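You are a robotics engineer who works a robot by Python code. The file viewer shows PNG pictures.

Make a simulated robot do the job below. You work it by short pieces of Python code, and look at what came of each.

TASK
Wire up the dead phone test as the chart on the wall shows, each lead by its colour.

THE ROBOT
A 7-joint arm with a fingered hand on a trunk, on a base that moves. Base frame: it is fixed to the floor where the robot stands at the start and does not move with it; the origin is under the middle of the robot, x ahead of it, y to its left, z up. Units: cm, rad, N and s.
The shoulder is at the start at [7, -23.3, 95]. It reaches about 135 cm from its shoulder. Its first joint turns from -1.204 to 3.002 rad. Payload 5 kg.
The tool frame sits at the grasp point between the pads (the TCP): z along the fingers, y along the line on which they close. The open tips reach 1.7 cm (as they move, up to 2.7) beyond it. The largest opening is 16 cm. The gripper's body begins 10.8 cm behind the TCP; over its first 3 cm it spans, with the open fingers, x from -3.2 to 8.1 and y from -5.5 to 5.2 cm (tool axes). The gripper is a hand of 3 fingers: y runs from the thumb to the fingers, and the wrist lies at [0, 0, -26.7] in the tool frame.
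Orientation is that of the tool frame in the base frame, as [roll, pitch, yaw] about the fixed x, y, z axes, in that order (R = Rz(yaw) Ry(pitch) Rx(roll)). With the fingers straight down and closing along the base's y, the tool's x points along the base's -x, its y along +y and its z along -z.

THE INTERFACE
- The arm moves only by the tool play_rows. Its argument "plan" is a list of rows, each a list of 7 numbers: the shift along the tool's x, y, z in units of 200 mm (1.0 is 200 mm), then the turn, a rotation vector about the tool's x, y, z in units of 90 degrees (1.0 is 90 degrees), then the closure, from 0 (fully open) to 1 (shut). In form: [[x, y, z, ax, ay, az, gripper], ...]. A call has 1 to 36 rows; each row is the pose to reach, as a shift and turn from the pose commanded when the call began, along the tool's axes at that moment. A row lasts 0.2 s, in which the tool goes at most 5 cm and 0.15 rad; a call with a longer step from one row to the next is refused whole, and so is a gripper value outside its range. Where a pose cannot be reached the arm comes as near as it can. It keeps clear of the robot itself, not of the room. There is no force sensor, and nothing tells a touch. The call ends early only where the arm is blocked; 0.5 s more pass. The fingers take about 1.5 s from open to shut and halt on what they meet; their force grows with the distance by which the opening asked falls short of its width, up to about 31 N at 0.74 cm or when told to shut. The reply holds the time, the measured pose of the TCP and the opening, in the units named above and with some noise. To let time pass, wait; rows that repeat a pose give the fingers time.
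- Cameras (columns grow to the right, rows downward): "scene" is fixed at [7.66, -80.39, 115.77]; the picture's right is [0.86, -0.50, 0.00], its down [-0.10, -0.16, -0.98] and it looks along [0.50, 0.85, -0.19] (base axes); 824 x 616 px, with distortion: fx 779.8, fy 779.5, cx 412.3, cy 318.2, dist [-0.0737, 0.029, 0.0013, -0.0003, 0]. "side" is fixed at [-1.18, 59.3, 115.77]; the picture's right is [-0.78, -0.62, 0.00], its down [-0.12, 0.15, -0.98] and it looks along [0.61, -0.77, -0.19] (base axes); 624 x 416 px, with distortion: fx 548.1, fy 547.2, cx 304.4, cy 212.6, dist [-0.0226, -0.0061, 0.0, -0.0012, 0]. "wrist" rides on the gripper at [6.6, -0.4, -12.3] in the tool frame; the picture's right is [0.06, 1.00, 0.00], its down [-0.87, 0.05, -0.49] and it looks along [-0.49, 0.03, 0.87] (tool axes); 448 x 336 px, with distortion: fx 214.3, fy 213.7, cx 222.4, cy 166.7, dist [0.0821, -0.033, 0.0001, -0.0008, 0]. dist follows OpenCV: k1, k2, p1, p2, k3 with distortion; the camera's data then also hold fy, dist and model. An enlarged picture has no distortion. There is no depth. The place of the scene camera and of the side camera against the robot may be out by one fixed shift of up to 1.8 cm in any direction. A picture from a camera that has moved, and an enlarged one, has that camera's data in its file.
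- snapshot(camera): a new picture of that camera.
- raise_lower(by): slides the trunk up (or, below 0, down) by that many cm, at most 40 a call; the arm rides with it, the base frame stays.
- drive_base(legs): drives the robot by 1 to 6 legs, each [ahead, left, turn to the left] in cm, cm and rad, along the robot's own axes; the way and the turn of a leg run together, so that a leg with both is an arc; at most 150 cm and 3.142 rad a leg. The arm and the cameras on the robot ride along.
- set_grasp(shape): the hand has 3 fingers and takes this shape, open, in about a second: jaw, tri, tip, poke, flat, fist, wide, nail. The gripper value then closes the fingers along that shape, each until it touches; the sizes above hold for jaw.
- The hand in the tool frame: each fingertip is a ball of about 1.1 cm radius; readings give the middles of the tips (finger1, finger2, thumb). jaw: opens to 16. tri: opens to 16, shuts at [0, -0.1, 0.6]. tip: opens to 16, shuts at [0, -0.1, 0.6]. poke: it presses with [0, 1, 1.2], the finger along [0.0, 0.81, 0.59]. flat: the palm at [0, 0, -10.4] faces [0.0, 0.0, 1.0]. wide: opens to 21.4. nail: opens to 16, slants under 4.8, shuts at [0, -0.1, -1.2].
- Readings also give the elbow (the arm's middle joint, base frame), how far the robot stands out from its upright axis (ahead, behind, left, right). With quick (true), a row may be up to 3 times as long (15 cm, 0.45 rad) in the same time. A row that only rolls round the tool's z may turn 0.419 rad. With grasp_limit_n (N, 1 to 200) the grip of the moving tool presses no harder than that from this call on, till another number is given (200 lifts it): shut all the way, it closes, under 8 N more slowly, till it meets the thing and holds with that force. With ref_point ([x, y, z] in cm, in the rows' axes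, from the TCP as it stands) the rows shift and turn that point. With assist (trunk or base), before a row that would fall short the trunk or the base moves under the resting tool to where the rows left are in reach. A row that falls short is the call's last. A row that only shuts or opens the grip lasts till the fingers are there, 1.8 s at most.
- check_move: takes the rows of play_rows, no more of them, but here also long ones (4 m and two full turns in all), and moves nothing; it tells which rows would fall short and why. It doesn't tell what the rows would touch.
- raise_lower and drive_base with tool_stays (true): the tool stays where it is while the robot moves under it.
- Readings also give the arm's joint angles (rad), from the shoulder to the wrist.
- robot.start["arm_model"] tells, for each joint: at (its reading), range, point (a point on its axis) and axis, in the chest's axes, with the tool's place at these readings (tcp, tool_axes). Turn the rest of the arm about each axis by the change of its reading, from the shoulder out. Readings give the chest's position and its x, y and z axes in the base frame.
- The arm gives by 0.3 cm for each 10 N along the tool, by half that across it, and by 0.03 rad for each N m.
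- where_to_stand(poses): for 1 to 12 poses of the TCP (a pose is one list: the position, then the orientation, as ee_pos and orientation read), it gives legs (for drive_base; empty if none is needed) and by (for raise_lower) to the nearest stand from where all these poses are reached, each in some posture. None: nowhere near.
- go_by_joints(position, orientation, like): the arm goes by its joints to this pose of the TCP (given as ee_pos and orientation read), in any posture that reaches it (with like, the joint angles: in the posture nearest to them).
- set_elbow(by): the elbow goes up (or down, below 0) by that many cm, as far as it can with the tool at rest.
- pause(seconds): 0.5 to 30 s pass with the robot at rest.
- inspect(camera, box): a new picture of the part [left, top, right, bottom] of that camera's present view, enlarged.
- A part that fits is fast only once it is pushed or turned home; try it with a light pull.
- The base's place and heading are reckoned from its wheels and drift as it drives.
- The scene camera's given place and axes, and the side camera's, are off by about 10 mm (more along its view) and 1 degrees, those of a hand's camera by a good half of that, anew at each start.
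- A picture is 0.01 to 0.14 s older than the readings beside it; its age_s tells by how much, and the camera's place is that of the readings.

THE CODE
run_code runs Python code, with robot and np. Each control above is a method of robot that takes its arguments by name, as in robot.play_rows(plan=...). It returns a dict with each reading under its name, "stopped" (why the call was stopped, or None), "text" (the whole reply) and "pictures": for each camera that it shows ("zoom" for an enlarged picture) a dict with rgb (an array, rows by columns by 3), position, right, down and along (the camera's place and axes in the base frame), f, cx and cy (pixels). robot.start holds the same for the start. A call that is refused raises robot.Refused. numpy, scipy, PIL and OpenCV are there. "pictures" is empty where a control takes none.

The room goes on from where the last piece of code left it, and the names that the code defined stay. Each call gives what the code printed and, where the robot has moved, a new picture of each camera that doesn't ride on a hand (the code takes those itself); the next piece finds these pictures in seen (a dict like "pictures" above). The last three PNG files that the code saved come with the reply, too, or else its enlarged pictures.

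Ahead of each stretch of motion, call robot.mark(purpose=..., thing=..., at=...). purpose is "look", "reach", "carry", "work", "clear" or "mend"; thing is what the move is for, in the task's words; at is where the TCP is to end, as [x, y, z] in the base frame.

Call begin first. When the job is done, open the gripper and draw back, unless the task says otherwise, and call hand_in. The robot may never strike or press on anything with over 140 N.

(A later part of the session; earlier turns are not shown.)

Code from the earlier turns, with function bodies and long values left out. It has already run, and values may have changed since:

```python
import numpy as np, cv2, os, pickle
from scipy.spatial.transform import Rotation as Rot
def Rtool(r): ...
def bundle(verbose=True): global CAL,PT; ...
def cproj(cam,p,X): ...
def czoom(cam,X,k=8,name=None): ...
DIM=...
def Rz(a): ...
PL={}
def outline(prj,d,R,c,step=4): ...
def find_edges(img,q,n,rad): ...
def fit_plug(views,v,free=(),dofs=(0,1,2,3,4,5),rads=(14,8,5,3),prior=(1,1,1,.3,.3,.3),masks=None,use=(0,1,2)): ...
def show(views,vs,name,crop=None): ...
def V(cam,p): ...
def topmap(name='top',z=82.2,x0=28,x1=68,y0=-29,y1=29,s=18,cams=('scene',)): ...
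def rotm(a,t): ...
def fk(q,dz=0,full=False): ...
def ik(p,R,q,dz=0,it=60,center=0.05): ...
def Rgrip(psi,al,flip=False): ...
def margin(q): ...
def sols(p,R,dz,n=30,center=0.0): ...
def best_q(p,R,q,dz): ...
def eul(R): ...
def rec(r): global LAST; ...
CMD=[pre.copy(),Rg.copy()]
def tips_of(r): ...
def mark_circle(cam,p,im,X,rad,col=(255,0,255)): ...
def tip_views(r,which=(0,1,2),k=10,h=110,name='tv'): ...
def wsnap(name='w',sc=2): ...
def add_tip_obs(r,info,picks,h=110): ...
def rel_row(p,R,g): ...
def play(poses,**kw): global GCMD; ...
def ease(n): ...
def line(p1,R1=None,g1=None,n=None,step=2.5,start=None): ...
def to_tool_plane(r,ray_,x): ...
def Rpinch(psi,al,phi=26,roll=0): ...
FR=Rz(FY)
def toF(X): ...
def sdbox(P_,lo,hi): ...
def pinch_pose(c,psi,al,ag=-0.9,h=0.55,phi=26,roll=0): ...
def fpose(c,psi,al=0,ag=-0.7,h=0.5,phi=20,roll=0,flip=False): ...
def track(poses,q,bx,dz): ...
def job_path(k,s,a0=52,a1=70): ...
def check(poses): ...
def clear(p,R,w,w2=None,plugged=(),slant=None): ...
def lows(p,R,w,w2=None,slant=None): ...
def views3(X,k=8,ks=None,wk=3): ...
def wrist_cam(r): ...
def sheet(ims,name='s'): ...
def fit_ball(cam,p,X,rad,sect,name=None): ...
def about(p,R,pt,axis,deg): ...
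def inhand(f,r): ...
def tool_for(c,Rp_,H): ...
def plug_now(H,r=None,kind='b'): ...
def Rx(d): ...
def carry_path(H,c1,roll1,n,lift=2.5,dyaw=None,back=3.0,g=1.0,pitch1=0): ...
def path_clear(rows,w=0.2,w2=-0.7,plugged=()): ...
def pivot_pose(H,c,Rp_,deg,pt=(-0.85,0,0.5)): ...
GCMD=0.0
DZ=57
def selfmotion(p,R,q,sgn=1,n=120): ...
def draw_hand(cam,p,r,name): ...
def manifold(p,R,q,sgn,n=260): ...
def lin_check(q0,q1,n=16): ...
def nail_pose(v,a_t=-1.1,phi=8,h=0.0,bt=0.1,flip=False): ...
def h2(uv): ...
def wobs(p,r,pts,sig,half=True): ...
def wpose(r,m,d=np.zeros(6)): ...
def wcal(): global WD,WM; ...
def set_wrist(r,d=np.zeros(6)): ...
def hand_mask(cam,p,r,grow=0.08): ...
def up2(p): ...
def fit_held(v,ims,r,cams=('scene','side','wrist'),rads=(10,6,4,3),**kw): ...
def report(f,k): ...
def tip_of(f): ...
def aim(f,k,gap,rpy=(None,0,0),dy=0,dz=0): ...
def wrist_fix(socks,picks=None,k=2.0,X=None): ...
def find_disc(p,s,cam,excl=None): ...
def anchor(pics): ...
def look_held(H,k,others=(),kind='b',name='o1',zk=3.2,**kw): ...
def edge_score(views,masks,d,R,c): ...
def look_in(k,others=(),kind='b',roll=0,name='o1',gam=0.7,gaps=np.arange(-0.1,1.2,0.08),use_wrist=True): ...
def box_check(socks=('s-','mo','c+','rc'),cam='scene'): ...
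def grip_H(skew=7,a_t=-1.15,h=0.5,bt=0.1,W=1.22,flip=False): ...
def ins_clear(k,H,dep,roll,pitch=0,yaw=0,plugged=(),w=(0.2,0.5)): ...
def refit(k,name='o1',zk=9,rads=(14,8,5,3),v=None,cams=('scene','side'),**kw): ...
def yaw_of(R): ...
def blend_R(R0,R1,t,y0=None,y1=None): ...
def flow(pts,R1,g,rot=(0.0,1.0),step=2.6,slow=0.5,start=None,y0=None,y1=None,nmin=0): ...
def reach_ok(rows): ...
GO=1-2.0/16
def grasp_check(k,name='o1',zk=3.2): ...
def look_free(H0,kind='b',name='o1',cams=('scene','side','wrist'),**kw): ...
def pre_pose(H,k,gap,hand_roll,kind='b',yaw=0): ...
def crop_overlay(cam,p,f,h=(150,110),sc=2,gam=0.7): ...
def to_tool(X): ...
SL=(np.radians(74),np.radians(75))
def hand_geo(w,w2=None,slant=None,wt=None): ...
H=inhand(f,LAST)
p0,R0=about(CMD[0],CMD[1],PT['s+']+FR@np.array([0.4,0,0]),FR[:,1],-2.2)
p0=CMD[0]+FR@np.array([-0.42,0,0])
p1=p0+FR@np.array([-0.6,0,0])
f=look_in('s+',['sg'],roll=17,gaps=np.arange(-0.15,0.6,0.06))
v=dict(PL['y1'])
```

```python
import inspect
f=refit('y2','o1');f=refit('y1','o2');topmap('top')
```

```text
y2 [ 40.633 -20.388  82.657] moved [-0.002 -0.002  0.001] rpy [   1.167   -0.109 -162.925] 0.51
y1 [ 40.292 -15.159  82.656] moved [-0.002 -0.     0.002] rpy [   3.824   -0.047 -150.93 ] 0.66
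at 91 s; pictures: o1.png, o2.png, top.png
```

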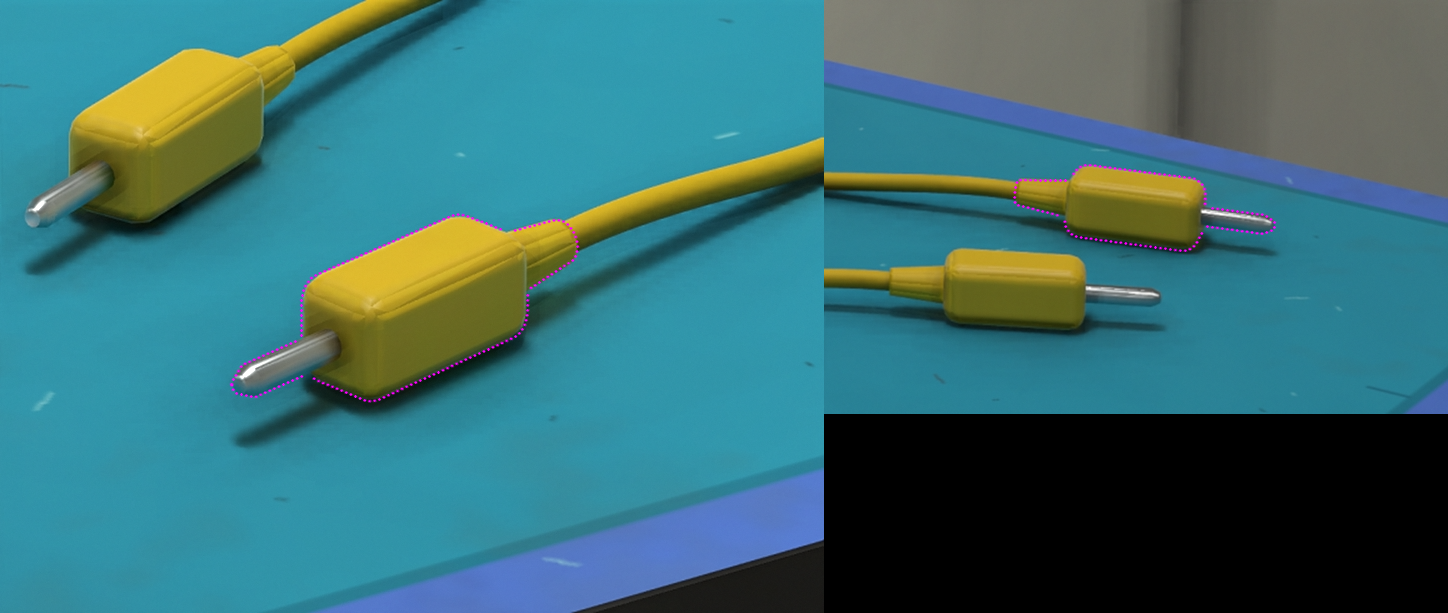

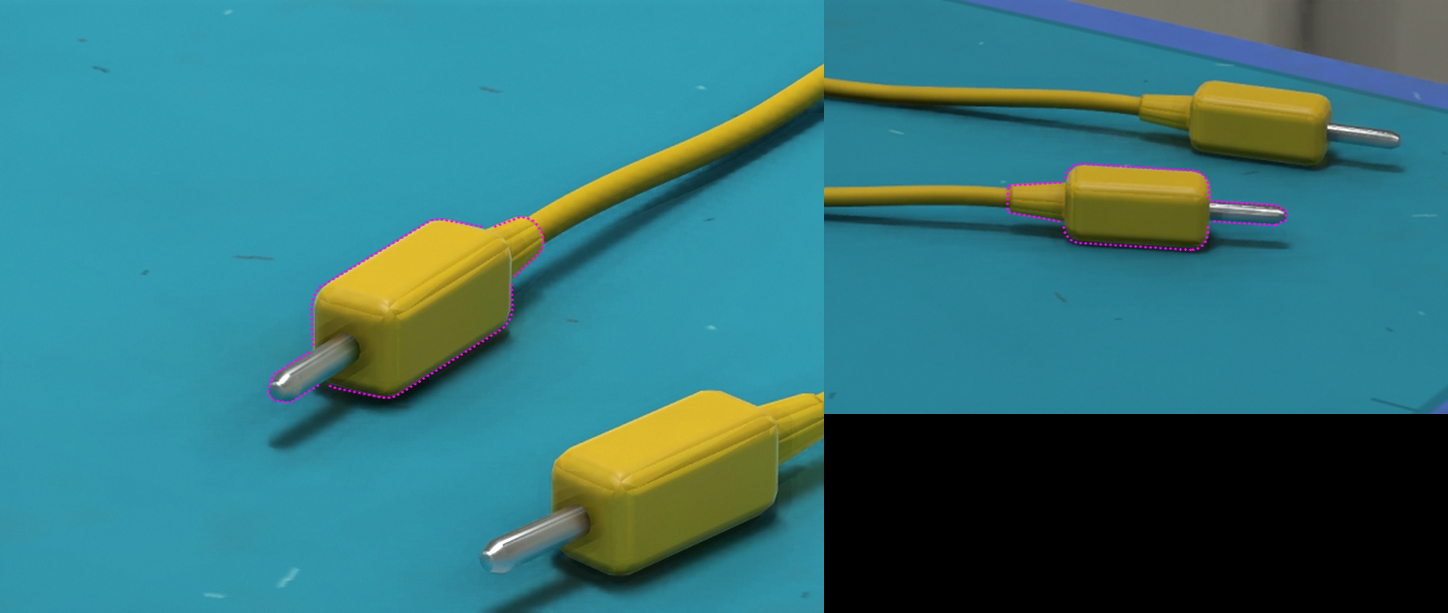

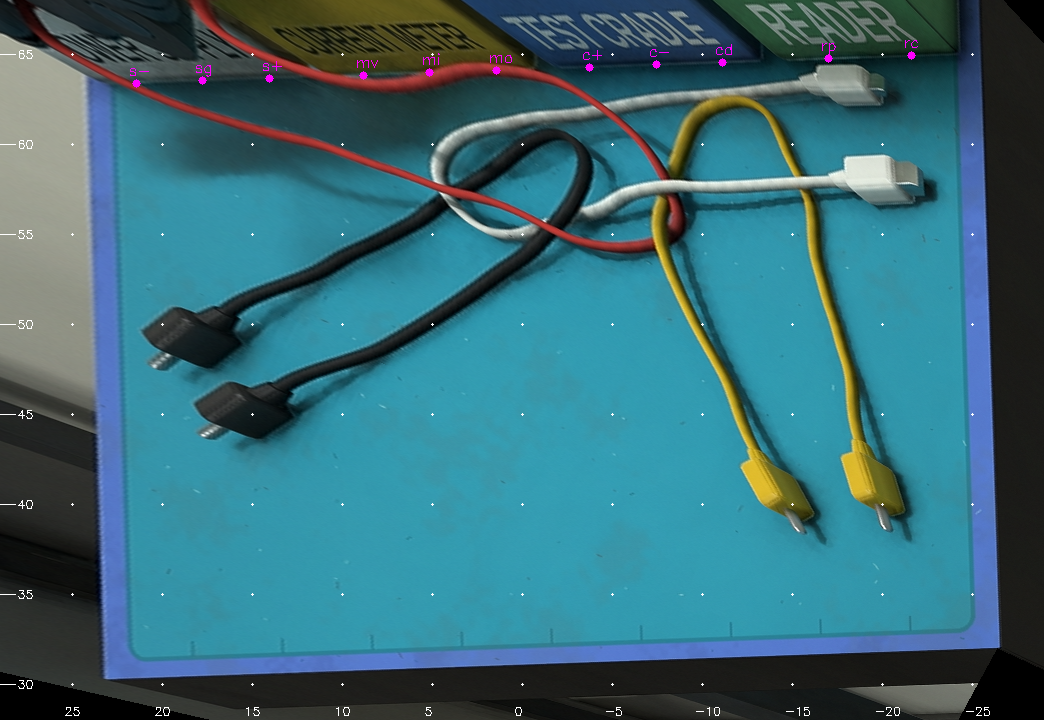

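```python
ex=FR[:,0]
for back in (0,0.3,0.6,1.0,1.5,2.0):
    for w in (1.25,1.5,2.0):
        print(back,w,clear(CMD[0]-ex*back,CMD[1],w,w))
def other_clear(p,R,w,v):
    G,lab=hand_geo(w,w);X=(G[:,:3]@R.T+p-v['c'])@v['R'];d=DIM[v['kind']]
    D=np.minimum(sdbox(X,(-d['L']/2,-d['W']/2,-d['H']/2),(d['L']/2,d['W']/2,d['H']/2)),sdbox(X,(-6,-0.3,-0.3),(d['L']/2+d['pl'],0.3,0.3)))-G[:,3];i=D.argmin();return round(D[i],2),lab[i]
pg,Rg=nail_pose(PL['y2'],-1.25,5,-0.05);print(pg,np.degrees(yaw_of(Rg)),np.degrees(yaw_of(CMD[1])),other_clear(pg,Rg,2.0,PL['y1']),lows(pg,Rg,2.0))
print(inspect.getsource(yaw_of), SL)
print(robot.start['arm_model'][-1] if isinstance(robot.start['arm_model'],list) else robot.start['arm_model'])
```

```text
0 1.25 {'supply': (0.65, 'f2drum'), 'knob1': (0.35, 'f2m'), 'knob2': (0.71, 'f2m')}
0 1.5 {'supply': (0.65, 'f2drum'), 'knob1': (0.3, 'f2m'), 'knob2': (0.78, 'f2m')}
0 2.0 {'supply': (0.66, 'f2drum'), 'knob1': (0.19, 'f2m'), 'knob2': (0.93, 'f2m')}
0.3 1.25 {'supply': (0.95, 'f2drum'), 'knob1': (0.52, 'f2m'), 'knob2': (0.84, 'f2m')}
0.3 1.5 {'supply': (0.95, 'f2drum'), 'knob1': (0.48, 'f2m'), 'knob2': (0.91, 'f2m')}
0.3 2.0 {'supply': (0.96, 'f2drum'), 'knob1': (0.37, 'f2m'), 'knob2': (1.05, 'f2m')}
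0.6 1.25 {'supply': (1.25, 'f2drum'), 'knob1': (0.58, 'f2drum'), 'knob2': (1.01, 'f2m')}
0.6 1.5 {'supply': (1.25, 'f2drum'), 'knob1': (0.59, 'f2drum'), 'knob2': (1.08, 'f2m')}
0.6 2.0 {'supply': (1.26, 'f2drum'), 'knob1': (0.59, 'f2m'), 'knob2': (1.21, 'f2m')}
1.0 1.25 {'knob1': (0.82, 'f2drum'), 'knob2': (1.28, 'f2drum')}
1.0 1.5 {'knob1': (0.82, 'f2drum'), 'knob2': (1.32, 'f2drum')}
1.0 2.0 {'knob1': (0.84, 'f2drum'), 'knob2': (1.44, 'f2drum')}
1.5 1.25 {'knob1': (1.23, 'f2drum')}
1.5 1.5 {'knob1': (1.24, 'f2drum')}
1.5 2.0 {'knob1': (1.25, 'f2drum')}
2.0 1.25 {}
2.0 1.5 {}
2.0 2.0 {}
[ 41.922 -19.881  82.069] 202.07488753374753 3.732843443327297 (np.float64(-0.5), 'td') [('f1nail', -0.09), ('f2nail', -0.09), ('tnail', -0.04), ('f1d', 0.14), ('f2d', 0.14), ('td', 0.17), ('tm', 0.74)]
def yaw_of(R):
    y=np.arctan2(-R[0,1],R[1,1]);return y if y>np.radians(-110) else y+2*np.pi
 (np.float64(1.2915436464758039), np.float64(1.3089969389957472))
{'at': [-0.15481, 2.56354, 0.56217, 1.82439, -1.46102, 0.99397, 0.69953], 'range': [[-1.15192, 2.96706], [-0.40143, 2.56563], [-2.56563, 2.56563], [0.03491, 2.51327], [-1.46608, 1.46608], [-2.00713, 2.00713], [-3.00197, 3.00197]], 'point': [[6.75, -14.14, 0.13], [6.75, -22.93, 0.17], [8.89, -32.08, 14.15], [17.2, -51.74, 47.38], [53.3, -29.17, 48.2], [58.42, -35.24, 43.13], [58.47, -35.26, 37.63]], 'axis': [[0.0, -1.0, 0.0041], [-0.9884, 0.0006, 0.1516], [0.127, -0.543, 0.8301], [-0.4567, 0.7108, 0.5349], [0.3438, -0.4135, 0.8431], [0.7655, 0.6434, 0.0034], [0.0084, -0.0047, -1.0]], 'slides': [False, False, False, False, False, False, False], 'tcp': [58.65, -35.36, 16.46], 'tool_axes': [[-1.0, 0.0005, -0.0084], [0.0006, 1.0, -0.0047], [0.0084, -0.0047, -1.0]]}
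at 91 s; pictures: none, as the robot has not moved
```

```python
def other_clear(p,R,w,v,w2=None):
    G,lab=hand_geo(w,w if w2 is None else w2);X=(G[:,:3]@R.T+p-v['c'])@v['R'];d=DIM[v['kind']]
    D={'body':sdbox(X,(-d['L']/2+.15,-d['W']/2+.15,-d['H']/2+.15),(d['L']/2-.15,d['W']/2-.15,d['H']/2-.15))-.15,
       'relief':sdbox(X,(-d['L']/2-d['rl'],0,0),(0,0,0))-0.32,'cable':sdbox(X,(-7,0,0),(0,0,0))-0.19,'pin':sdbox(X,(0,0,0),(d['L']/2+d['pl'],0,0))-0.2}
    return {k:(round(float((x-G[:,3]).min()),2),lab[(x-G[:,3]).argmin()]) for k,x in D.items()}
for phi in (0,3,5,7,10):
    pg,Rg=nail_pose(PL['y1'],-1.25,phi,-0.05);print(phi,other_clear(pg,Rg,2.0,PL['y2']),other_clear(pg,Rg,1.0,PL['y2'],-0.4))
pg,Rg=nail_pose(PL['y1'],-1.25,5,-0.05)
print(robot.check_move(plan=[rel_row(CMD[0]+np.array([-3,0,5]),CMD[1],GO),rel_row(np.array([52,0,93.]),Rgrip(np.radians(100),0),GO)])['text'])
q=np.array(LAST['joint angles']);print(DZ)
```

```text
0 {'body': (-0.23, 'f2drum'), 'relief': (0.05, 'f2m'), 'cable': (0.18, 'f2m'), 'pin': (0.71, 'f2drum')} {'body': (0.24, 'f2drum'), 'relief': (0.72, 'f2drum'), 'cable': (0.81, 'f1drum'), 'pin': (1.07, 'f2drum')}
3 {'body': (-0.18, 'f2drum'), 'relief': (0.05, 'f2m'), 'cable': (0.18, 'f2m'), 'pin': (1.0, 'f2drum')} {'body': (0.21, 'f2drum'), 'relief': (0.68, 'f2drum'), 'cable': (0.81, 'f2drum'), 'pin': (1.23, 'f2drum')}
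5 {'body': (0.05, 'f2drum'), 'relief': (0.06, 'f2m'), 'cable': (0.19, 'f2m'), 'pin': (1.21, 'f2drum')} {'body': (0.22, 'f2drum'), 'relief': (0.66, 'f2drum'), 'cable': (0.79, 'f2drum'), 'pin': (1.36, 'f2drum')}
7 {'body': (0.25, 'f2drum'), 'relief': (0.07, 'f2drum'), 'cable': (0.2, 'f2drum'), 'pin': (1.43, 'f2drum')} {'body': (0.33, 'f2drum'), 'relief': (0.64, 'f2drum'), 'cable': (0.77, 'f2drum'), 'pin': (1.5, 'f2drum')}
10 {'body': (0.5, 'f2drum'), 'relief': (0.05, 'f2drum'), 'cable': (0.18, 'f2drum'), 'pin': (1.73, 'f2drum')} {'body': (0.53, 'f2drum'), 'relief': (0.63, 'f2drum'), 'cable': (0.76, 'f2drum'), 'pin': (1.75, 'f2drum')}
every row is in reach
fingertips at the last pose, as now bent (base frame): [[51.6, -1.5, 94.1], [50.4, 1.3, 94.0], [53.6, 0.4, 94.2]]
57
at 91 s; pictures: scene, side
```

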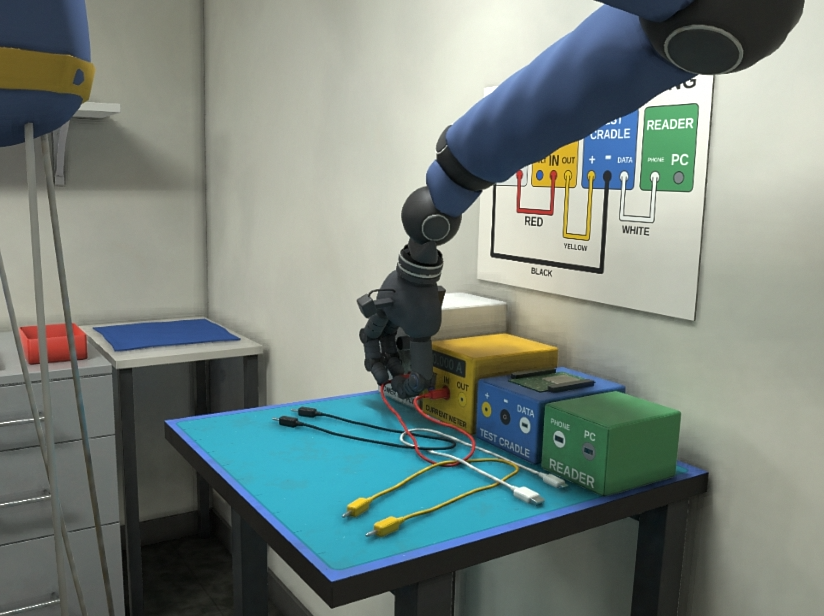

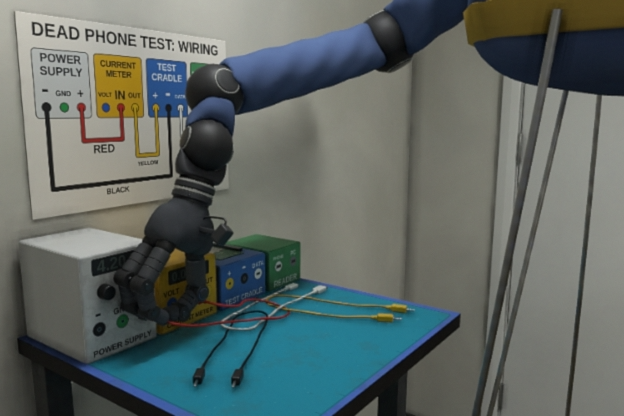

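```python
g14=1-1.45/16
p0,R0=CMD[0].copy(),CMD[1].copy();up=-R0[:,2]
rows=[(p0,R0,g14),(p0-ex*0.6,R0,g14),(p0-ex*1.4+up*0.3,R0,GO),(p0-ex*2.2+up*1.2,R0,GO),(p0-ex*2.8+up*2.6,R0,GO)]
print(path_clear(rows[1:],2.0,2.0))
pg,Rg=nail_pose(PL['y1'],-1.25,7,-0.05)
robot.mark(purpose='clear',thing='red lead',at=rows[-1][0].tolist())
r=play(rows,grasp_limit_n=6)
hov=pg+np.array([0,0,2.0])
rows=flow([CMD[0]+np.array([-3,-2,3.5]),np.array([48,-3,92.]),hov+np.array([0,0.5,5]),hov],Rg,GO,rot=(0.0,0.95),step=3.0)
print(len(rows),path_clear(rows,2,2,('mi','s+')))
if reach_ok(rows):
    robot.mark(purpose='reach',thing='yellow lead, first plug',at=pg.tolist())
    r=play(rows)
    refit('y1','o2');f,Tf=grasp_check('y1')
```

```text
({'supply': (1.26, 'f2drum'), 'knob1': (0.59, 'f2m'), 'knob2': (1.21, 'f2m')}, np.float64(1.5411289335948908), np.float64(0.0))
t 93.1 stopped None pos [57.71, 13.34, 88.5] ori [2.749, 0.04, -3.095] w 1.85
  tips [[1.5, 2.06, -1.22], [-1.52, 2.08, -1.23], [0.01, -2.19, -1.34]] 
  q [1.178, 0.407, -1.752, 1.88, -0.93, -0.389, 1.229] elbow [55.95, -42.44, 131.08] trunk [-91.0, 3.0] base [0.36, -0.04, -0.003]
  err [0.099 0.167 0.182] rot err [ 0.     0.    -0.002]
33 ({}, np.float64(1.532057050558585), np.float64(0.14294776811432464))
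would fall short: row 26, 27, 28, 29, 30, 31, 32, 33 (row 26: joint 5, 7 at its end (1 is at the shoulder); short by 0.2 cm and 1.379 rad; another posture of the arm reaches the last pose; with assist the robot looks for a place from which the rows are in reach)
fingertips at the last pose, as now bent (base frame): [[43.9, -15.0, 85.2], [41.5, -16.8, 85.2], [40.2, -12.5, 85.3]]
at 93 s; pictures: scene, side
```

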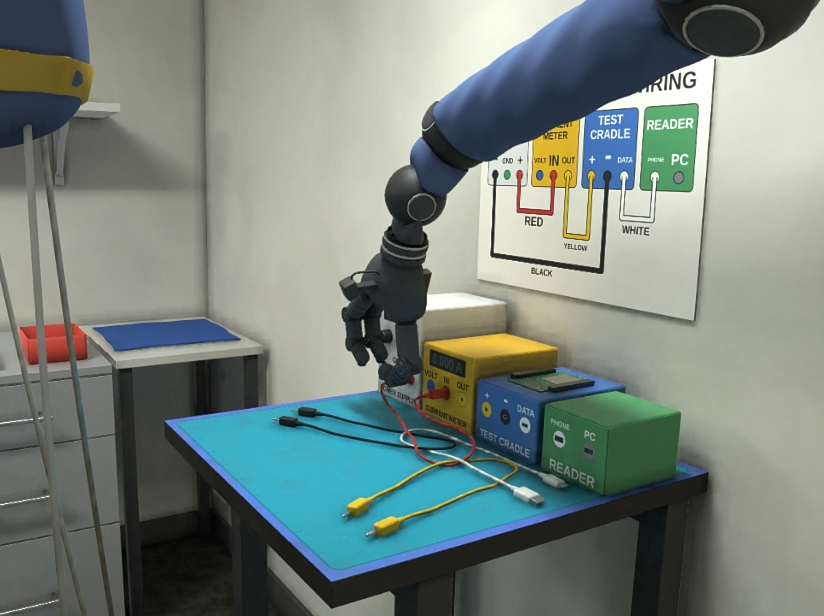

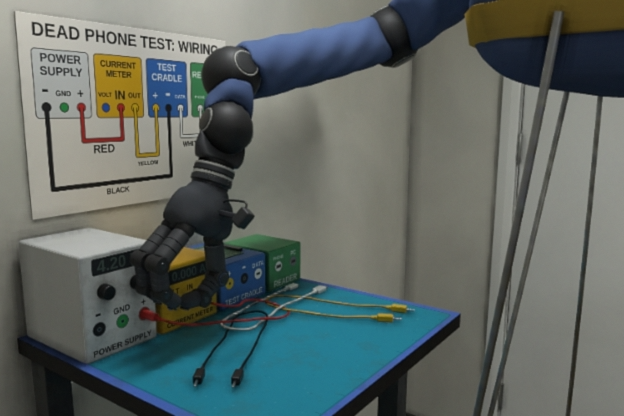

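```python
q=np.array(LAST['joint angles'])
for i,(p,R,g) in enumerate(rows):
    out=ik(p,R,q,DZ,center=0.0)
    q=out[0] if isinstance(out,tuple) else out
    if i%3==2: print(i+1,p.round(1),round(np.degrees(yaw_of(R))),q.round(2),out[1:] if isinstance(out,tuple) else '')
```

```text
3 [56.9 12.6 89.1] 18 [ 1.23  0.39 -1.78  1.85 -0.97 -0.26  1.01] (np.float64(4.4065890537339974e-14),)
6 [55.4 11.  90.3] 36 [ 1.29  0.37 -1.82  1.84 -1.03 -0.14  0.77] (np.float64(7.074671667816482e-14),)
9 [53.6  8.2 91.1] 57 [ 1.35  0.34 -1.88  1.86 -1.09 -0.06  0.48] (np.float64(6.801049088853374e-14),)
12 [51.6  4.7 91.5] 80 [ 1.42  0.31 -1.95  1.9  -1.14 -0.03  0.15] (np.float64(3.7151264452416915e-14),)
15 [49.6  0.8 91.5] 104 [ 1.47  0.3  -2.03  1.97 -1.16 -0.07 -0.18] (np.float64(4.1815775919237344e-14),)
18 [47.5 -3.3 91.1] 129 [ 1.5   0.3  -2.11  2.06 -1.16 -0.17 -0.52] (np.float64(1.0875965746735241e-13),)
21 [45.4 -7.1 90.4] 152 [ 1.52  0.33 -2.19  2.16 -1.13 -0.3  -0.88] (np.float64(7.594961449539674e-14),)
24 [ 43.5 -10.5  89.2] 174 [ 1.52  0.38 -2.26  2.22 -1.08 -0.42 -1.28] (np.float64(3.211599875077149e-14),)
27 [ 42.1 -13.   87.4] 194 [ 1.5   0.43 -2.32  2.25 -1.   -0.51 -1.69] (np.float64(1.038314757973367e-13),)
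30 [ 41.6 -14.1  85.3] 210 [ 1.48  0.47 -2.36  2.23 -0.92 -0.55 -2.06] (np.float64(7.603047790433594e-14),)
33 [ 41.5 -14.4  84.1] 216 [ 1.46  0.48 -2.37  2.22 -0.88 -0.55 -2.2 ] (np.float64(5.75560804153869e-14),)
at 93 s; pictures: none, as the robot has not moved
```

```python
def rows_of(poses):
    out=[];prev=np.zeros(3)
    for w in poses:
        r_=np.array(rel_row(*w));v=r_[3:6];n=np.linalg.norm(v)
        if n>1e-6:
            alt=v-v/n*4.0
            if np.linalg.norm(alt-prev)<np.linalg.norm(v-prev): v=alt
        r_[3:6]=v;prev=v;out.append([float(x) for x in r_])
    return out
def reach_ok(rows):
    t=robot.check_move(plan=rows_of(rows))['text']
    if 'every row is in reach' not in t: print(t)
    return 'every row is in reach' in t
def play(poses,**kw):
    global GCMD
    r=robot.play_rows(plan=rows_of(poses),**kw);rec(r)
    CMD[0],CMD[1]=np.array(poses[-1][0],float),np.array(poses[-1][1]);GCMD=poses[-1][2]
    print('  err',np.array(r['ee_pos'])-CMD[0],'rot err',Rot.from_matrix(Rtool(r)@CMD[1].T).as_rotvec())
    extra=[l for l in r['text'].split('\n') if not any(l.startswith(k) for k in r.keys())]
    if extra: print('  ',extra)
    return r
print(np.round(rows_of(rows)[23:28],3))
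if reach_ok(rows):
    robot.mark(purpose='reach',thing='yellow lead, first plug',at=pg.tolist())
    r=play(rows)
    refit('y1','o2');f,Tf=grasp_check('y1')
```

```text
[[ 0.761 -1.032 -0.509 -0.024  0.444 -1.849  0.875]
 [ 0.79  -1.085 -0.503 -0.042  0.448 -1.925  0.875]
 [ 0.816 -1.134 -0.491 -0.061  0.45  -1.998  0.875]
 [ 0.838 -1.178 -0.473 -0.083  0.451 -2.066  0.875]
 [ 0.854 -1.215 -0.45  -0.105  0.451 -2.13   0.875]]
t 100.0 stopped None pos [41.4, -14.2, 83.94] ori [3.138, 0.0, 0.63] w 1.85
  tips [[1.5, 2.06, -1.22], [-1.52, 2.08, -1.23], [0.01, -2.19, -1.34]] 
  q [1.337, 0.564, -2.189, 2.217, -1.059, -0.597, -2.213] elbow [54.25, -50.81, 138.21] trunk [-91.0, 3.0] base [0.36, -0.04, -0.003]
  err [-0.091  0.165 -0.129] rot err [-0.003 -0.002  0.   ]
y1 [ 40.284 -15.187  82.673] moved [-0.008 -0.028  0.016] rpy [   3.471   -0.196 -150.807] 0.5
  seen from wrist: shift [-0.157 -0.028 -0.002] dyaw -0.2 med 0.50
  shut tips in plug frame [[-2.97, 1.02, 2.43], [0.01, 1.39, 2.43], [-1.1, -1.89, 2.56]] open [[-3.04, 1.56, 2.5], [-0.04, 1.95, 2.51], [-1.04, -2.47, 2.6]]
at 100 s; pictures: scene, side, o2.png, o1.png
```

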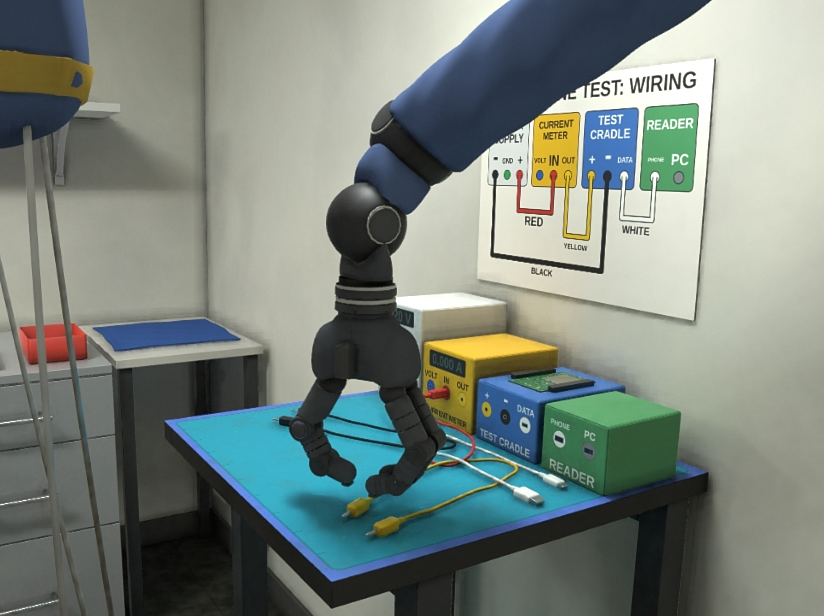

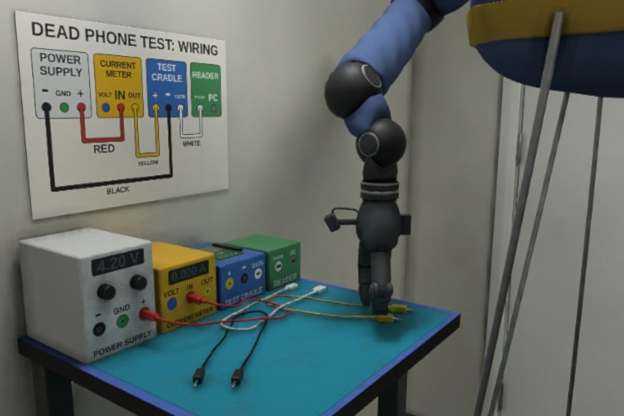

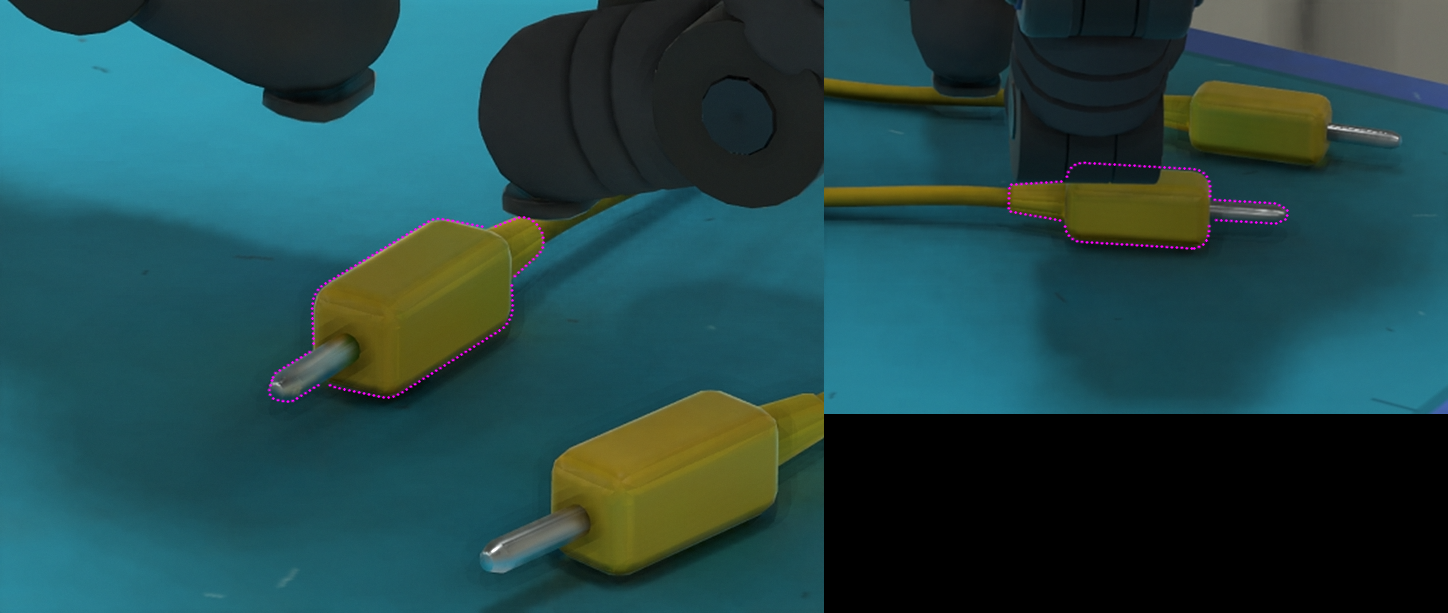

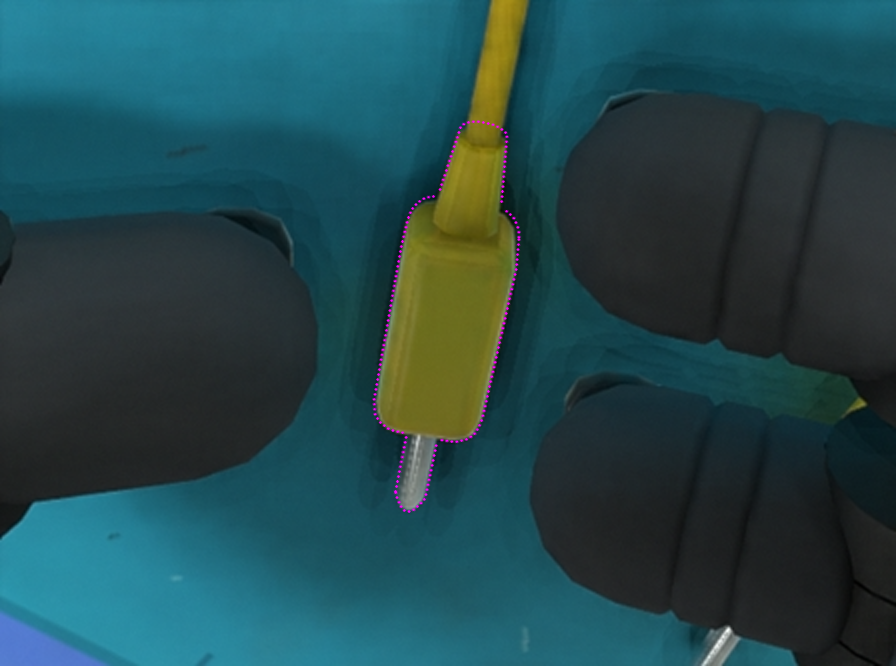

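```python
pg2=pg+Rz(PL['y1']['yaw'])@np.array([-0.03,0.08,0.04])
robot.mark(purpose='reach',thing='yellow lead, first plug',at=pg2.tolist())
r=play([(pg2+[0,0,1.2],Rg,GO),(pg2+[0,0,0.4],Rg,GO),(pg2,Rg,GO),(pg2,Rg,1.0)],grasp_limit_n=6)
sheet(views3(PL['y1']['c'],9),'s')
```

```text
t 102.1 stopped None pos [41.56, -14.34, 81.95] ori [3.138, -0.001, 0.63] w 0.48
  tips [[1.44, 0.82, -1.04], [-1.44, 1.61, -1.09], [0.02, -1.67, -1.32]] 
  q [1.306, 0.565, -2.192, 2.182, -1.031, -0.613, -2.255] elbow [53.86, -50.7, 136.93] trunk [-91.0, 3.0] base [0.36, -0.04, -0.003]
  err [ 0.004  0.08  -0.159] rot err [-0.002 -0.003  0.   ]
at 102 s; pictures: scene, side, s.png
```

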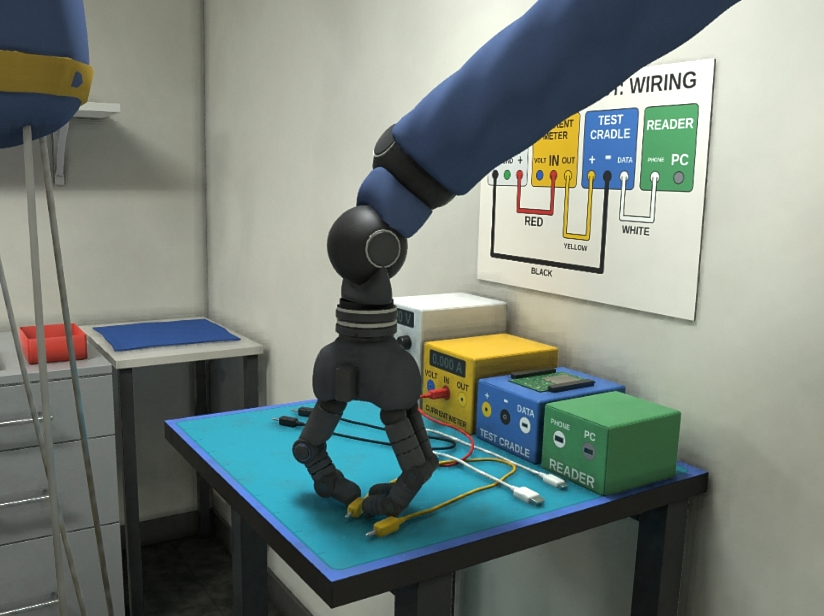

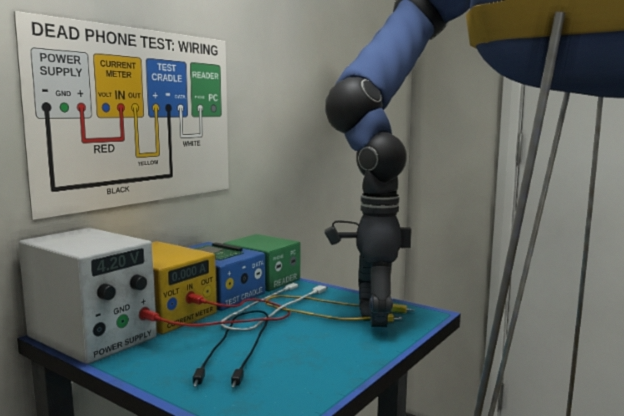

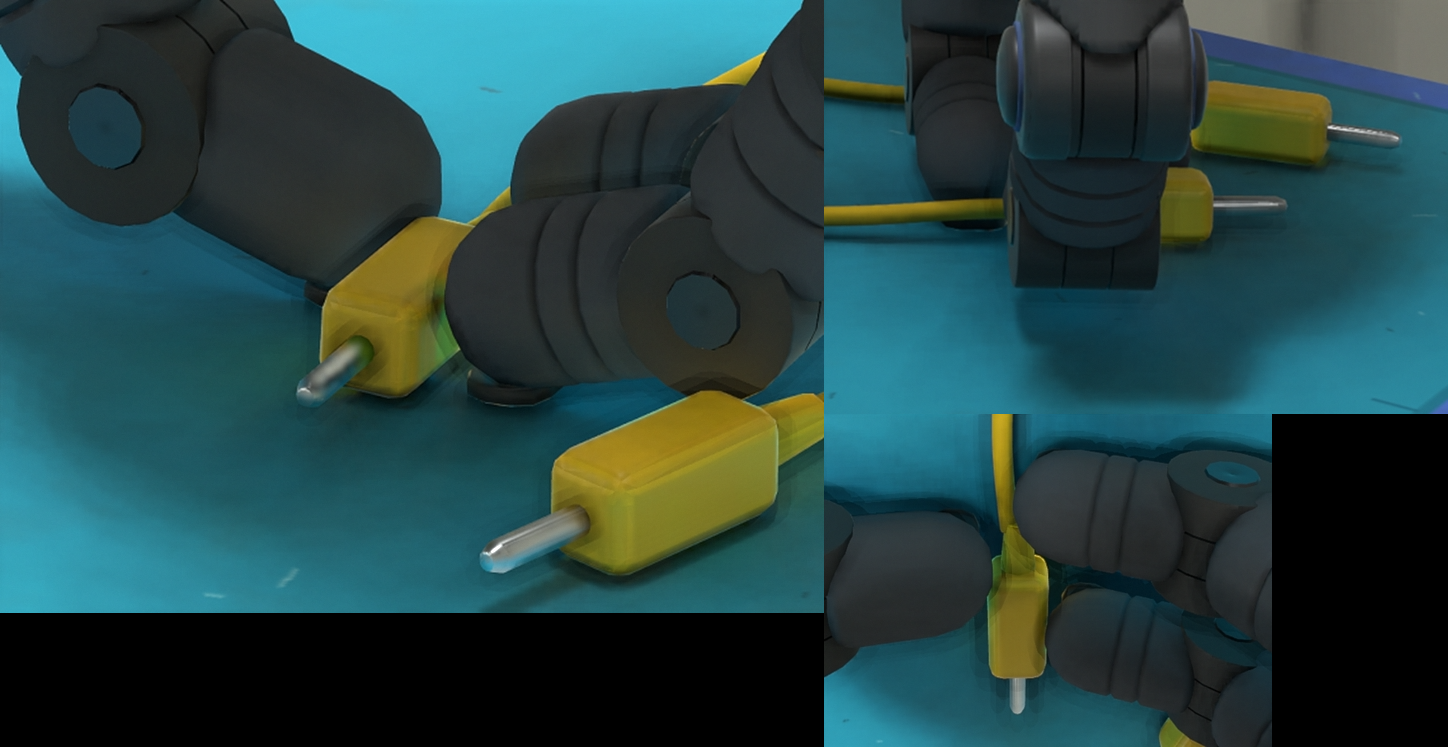

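```python
H_r2=H
robot.mark(purpose='carry',thing='yellow lead, first plug',at=(pg2+[0,0,2.2]).tolist())
r=play([(pg2+[0,0,z],Rg,1.0) for z in (0.6,1.4,2.2)])
f,H=look_free(H_r2);print(H)
for roll in (12,16,20,24):
    p,R=pre_pose(H,'mo',0.6,roll)
    pin,Rin=pre_pose(H,'mo',-1.39,roll)
    print(roll,clear(p,R,0.9,-0.6,('mi',)),clear(pin,Rin,0.9,-0.6,('mi',)),clear(pin,Rin,2,2,('mi',)))
```

```text
t 103.4 stopped None pos [41.5, -14.34, 84.3] ori [3.138, -0.001, 0.63] w 0.33
  tips [[1.55, 0.66, -1.1], [-1.53, 1.54, -1.08], [0.01, -1.55, -1.24]] 
  q [1.337, 0.569, -2.18, 2.222, -1.066, -0.595, -2.211] elbow [54.16, -51.22, 138.57] trunk [-91.0, 3.0] base [0.36, -0.04, -0.003]
  err [-0.056  0.08  -0.009] rot err [-0.002 -0.003  0.   ]
  plug rpy [  -6.516   -1.885 -141.219] skew -2.7 med 0.48
  tips in plug frame [[-2.91, 0.78, 0.51], [0.21, 1.52, 0.47], [-1.47, -1.5, 0.33]]
(array([-1.404, -0.032, -0.783]), array([[-0.998,  0.043,  0.039],
       [ 0.047,  0.992,  0.115],
       [-0.034,  0.117, -0.993]]))
12 {'plug mi': (0.08, 'f2drum')} {'meter': (-0.4, 'f2drum'), 'plug mi': (0.01, 'f2d')} {'meter': (-0.41, 'f2drum'), 'plug mi': (-0.35, 'f2d')}
16 {'plug mi': (0.3, 'f2d')} {'meter': (-0.37, 'f2p'), 'plug mi': (0.23, 'f2d')} {'meter': (-0.38, 'f2drum'), 'plug mi': (-0.13, 'f2d')}
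20 {'plug mi': (0.5, 'f2d')} {'meter': (-0.36, 'f2drum'), 'plug mi': (0.44, 'f2d')} {'meter': (-0.32, 'f2drum'), 'plug mi': (0.08, 'f2d')}
24 {'plug mi': (0.68, 'f2d')} {'meter': (-0.33, 'f2drum'), 'cradle': (1.49, 'tp'), 'plug mi': (0.62, 'f2d')} {'meter': (-0.28, 'f2m'), 'plug mi': (0.27, 'f2d')}
at 103 s; pictures: scene, side, o1.png
```

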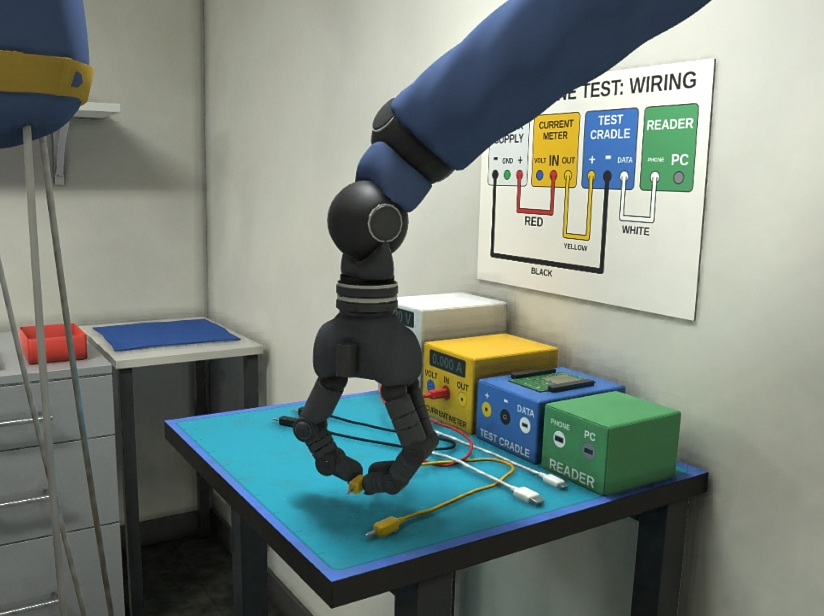

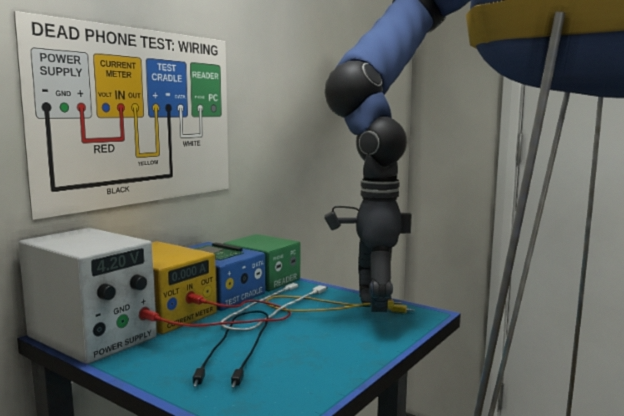

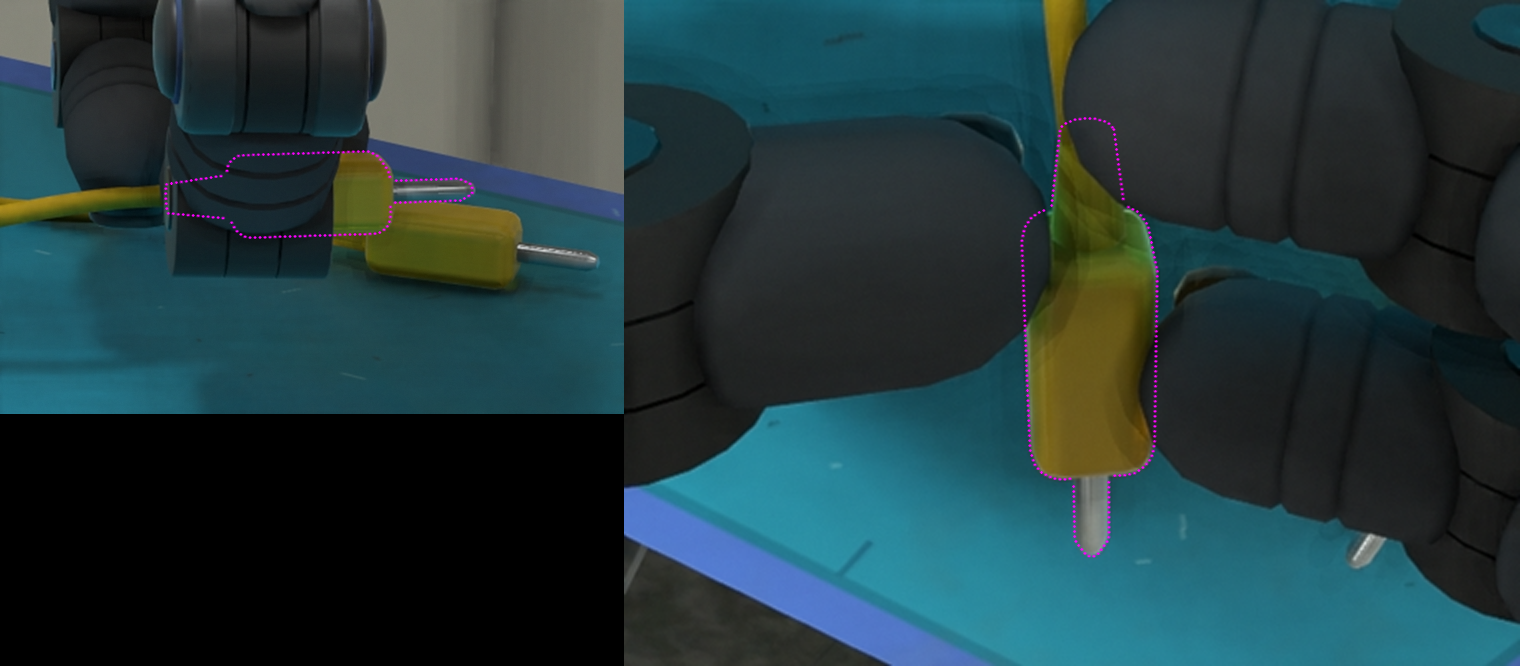

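```python
X=np.array([58,0,84.5]);a=czoom('scene',X,4.5);b=czoom('side',X,4.5)
def red_mask(im):
    im=im.astype(float);return (im[...,0]>1.9*im[...,1])&(im[...,0]>1.7*im[...,2])&(im[...,0]>55)
def carve(ma,mb,a,b,lo,hi,s=0.15):
    G=np.stack(np.meshgrid(*[np.arange(l,h,s) for l,h in zip(lo,hi)],indexing='ij'),-1).reshape(-1,3);ok=np.ones(len(G),bool)
    for cam,p,m in(('scene',a,ma),('side',b,mb)):
        u=np.round(cproj(cam,p,G)).astype(int);i=(u[:,0]>=0)&(u[:,1]>=0)&(u[:,0]<m.shape[1])&(u[:,1]<m.shape[0]);t=np.zeros(len(G),bool);t[i]=m[u[i,1],u[i,0]];ok&=t
    return G[ok]
Pr=carve(red_mask(a['rgb']),red_mask(b['rgb']),a,b,(50,-11,82),(64,16,88),0.16)
for y in np.arange(-9,14,1.5):
    s=Pr[np.abs(Pr[:,1]-y)<0.1]
    if len(s): print(y,np.unique(np.round(s[:,[0,2]]*2)/2,axis=0).tolist())
sheet([a,b,np.zeros((1,1,3),np.uint8)],'s')
pin,Rin=pre_pose(H_r2,'s+',-1.39,22.5);print(clear(pin,Rin,0.9,-0.6))
```

```text
-7.5 [[59.5, 83.0], [59.5, 83.5]]
-6.0 [[53.5, 82.0], [54.0, 82.0], [54.5, 82.0], [60.0, 83.5], [60.0, 84.0], [60.5, 83.5], [60.5, 84.0]]
-4.5 [[59.5, 84.5], [60.0, 84.0], [60.5, 84.0], [61.0, 84.0]]
-3.0 [[58.0, 85.0], [58.5, 85.0], [59.0, 84.5], [59.0, 85.0], [59.5, 84.5], [60.0, 84.0], [60.0, 84.5], [60.5, 84.0], [61.0, 83.5], [61.0, 84.0], [61.5, 83.5], [62.0, 83.0]]
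-1.5 [[57.5, 85.5], [58.0, 85.0], [58.0, 85.5], [58.5, 85.0], [59.0, 84.5], [59.0, 85.0], [59.5, 84.5], [60.0, 84.0], [60.0, 84.5], [60.5, 84.0], [61.0, 83.5], [61.0, 84.0], [61.5, 83.5], [61.5, 84.0], [62.0, 83.5]]
0.0 [[58.5, 84.5], [58.5, 85.0], [59.0, 84.5], [59.0, 85.0], [59.5, 84.5]]
1.5 [[52.5, 87.5]]
3.0 [[52.5, 88.0], [53.0, 88.0]]
4.5 [[53.5, 87.5], [60.0, 86.5], [60.5, 86.5], [61.0, 86.5], [61.5, 86.0], [61.5, 86.5], [61.5, 87.0], [62.0, 86.0], [62.0, 86.5], [62.0, 87.0], [62.5, 86.0], [62.5, 86.5], [62.5, 87.0], [63.0, 86.0], [63.0, 86.5], [63.0, 87.0], [63.5, 86.0], [63.5, 86.5], [63.5, 87.0], [64.0, 86.0], [64.0, 86.5], [64.0, 87.0]]
6.0 [[54.0, 87.5], [61.0, 86.5], [61.5, 86.5], [62.0, 82.5], [62.0, 86.5], [62.0, 87.0], [62.5, 82.5], [62.5, 86.5], [62.5, 87.0], [63.0, 82.0], [63.0, 82.5], [63.0, 86.0], [63.0, 86.5], [63.0, 87.0], [63.5, 82.0], [63.5, 82.5], [63.5, 86.0], [63.5, 86.5], [63.5, 87.0], [64.0, 82.0], [64.0, 86.0], [64.0, 86.5], [64.0, 87.0]]
7.5 [[55.0, 88.0]]
9.0 [[56.5, 85.0]]
10.5 [[57.0, 85.0], [57.0, 85.5]]
12.0 [[57.5, 85.5], [57.5, 86.0]]
{'supply': (0.09, 'f2drum'), 'meter': (1.4, 'tdrum'), 'knob1': (0.5, 'f2m'), 'knob2': (0.13, 'f2m')}
at 103 s; pictures: s.png
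```

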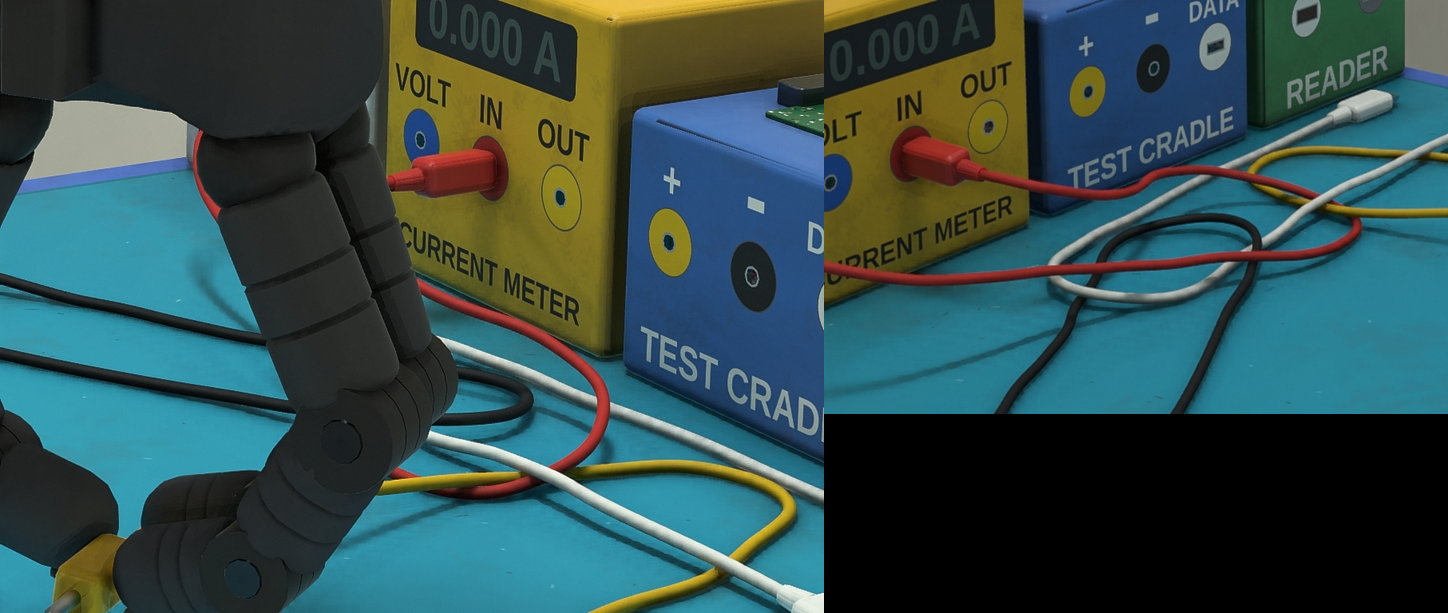

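```python
pp,Rr=pre_pose(H,'mo',0.6,21)
rows=flow([CMD[0]+np.array([0.3,2,3.0]),np.array([44,-4,88.5]),np.array([51,1,89.3]),pp+np.array([-2.5,0,2.2]),pp],Rr,1.0,rot=(0.0,0.97),step=3.0)
print(len(rows),pp,path_clear(rows,0.9,-0.6,('mi','s+')),min(lows(p,R,0.9)[0][1] for p,R,g in rows))
if reach_ok(rows):
    robot.mark(purpose='carry',thing='yellow lead, first plug to meter OUT',at=pp.tolist())
    r=play(rows)
    f=look_held(H,'mo',['c+']);print(((tips_of(LAST)-f['c'])@f['R']).round(2))
```

```text
33 [59.37   1.624 85.878] ({'plug mi': (0.55, 'f2d')}, np.float64(1.2259790192908955), np.float64(0.14210747644691712)) 2.34
t 110.4 stopped None pos [59.41, 1.68, 85.81] ori [2.775, -0.046, -3.134] w 0.33
  tips [[1.55, 0.66, -1.1], [-1.53, 1.54, -1.08], [0.01, -1.55, -1.24]] 
  q [1.131, 0.579, -1.703, 1.861, -0.963, -0.279, 1.121] elbow [51.16, -50.99, 130.67] trunk [-91.0, 3.0] base [0.36, -0.04, -0.003]
  err [ 0.04   0.056 -0.068] rot err [-0.    -0.002  0.003]
  wrist anchored on 2 by [ 0.014 -0.064  0.061 -0.    -0.    -0.   ] cost 0.66
tip rel socket [-0.511 -0.001 -0.047] rpy [14.16   0.419 -0.019] med 0.46965248050082664 193
  moved from prediction [ 0.036  0.006 -0.024] [-0.204  0.496 -0.294]
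[[-2.96  0.81  0.44]
 [ 0.15  1.57  0.43]
 [-1.51 -1.46  0.27]]
at 110 s; pictures: scene, side, o1.png
```

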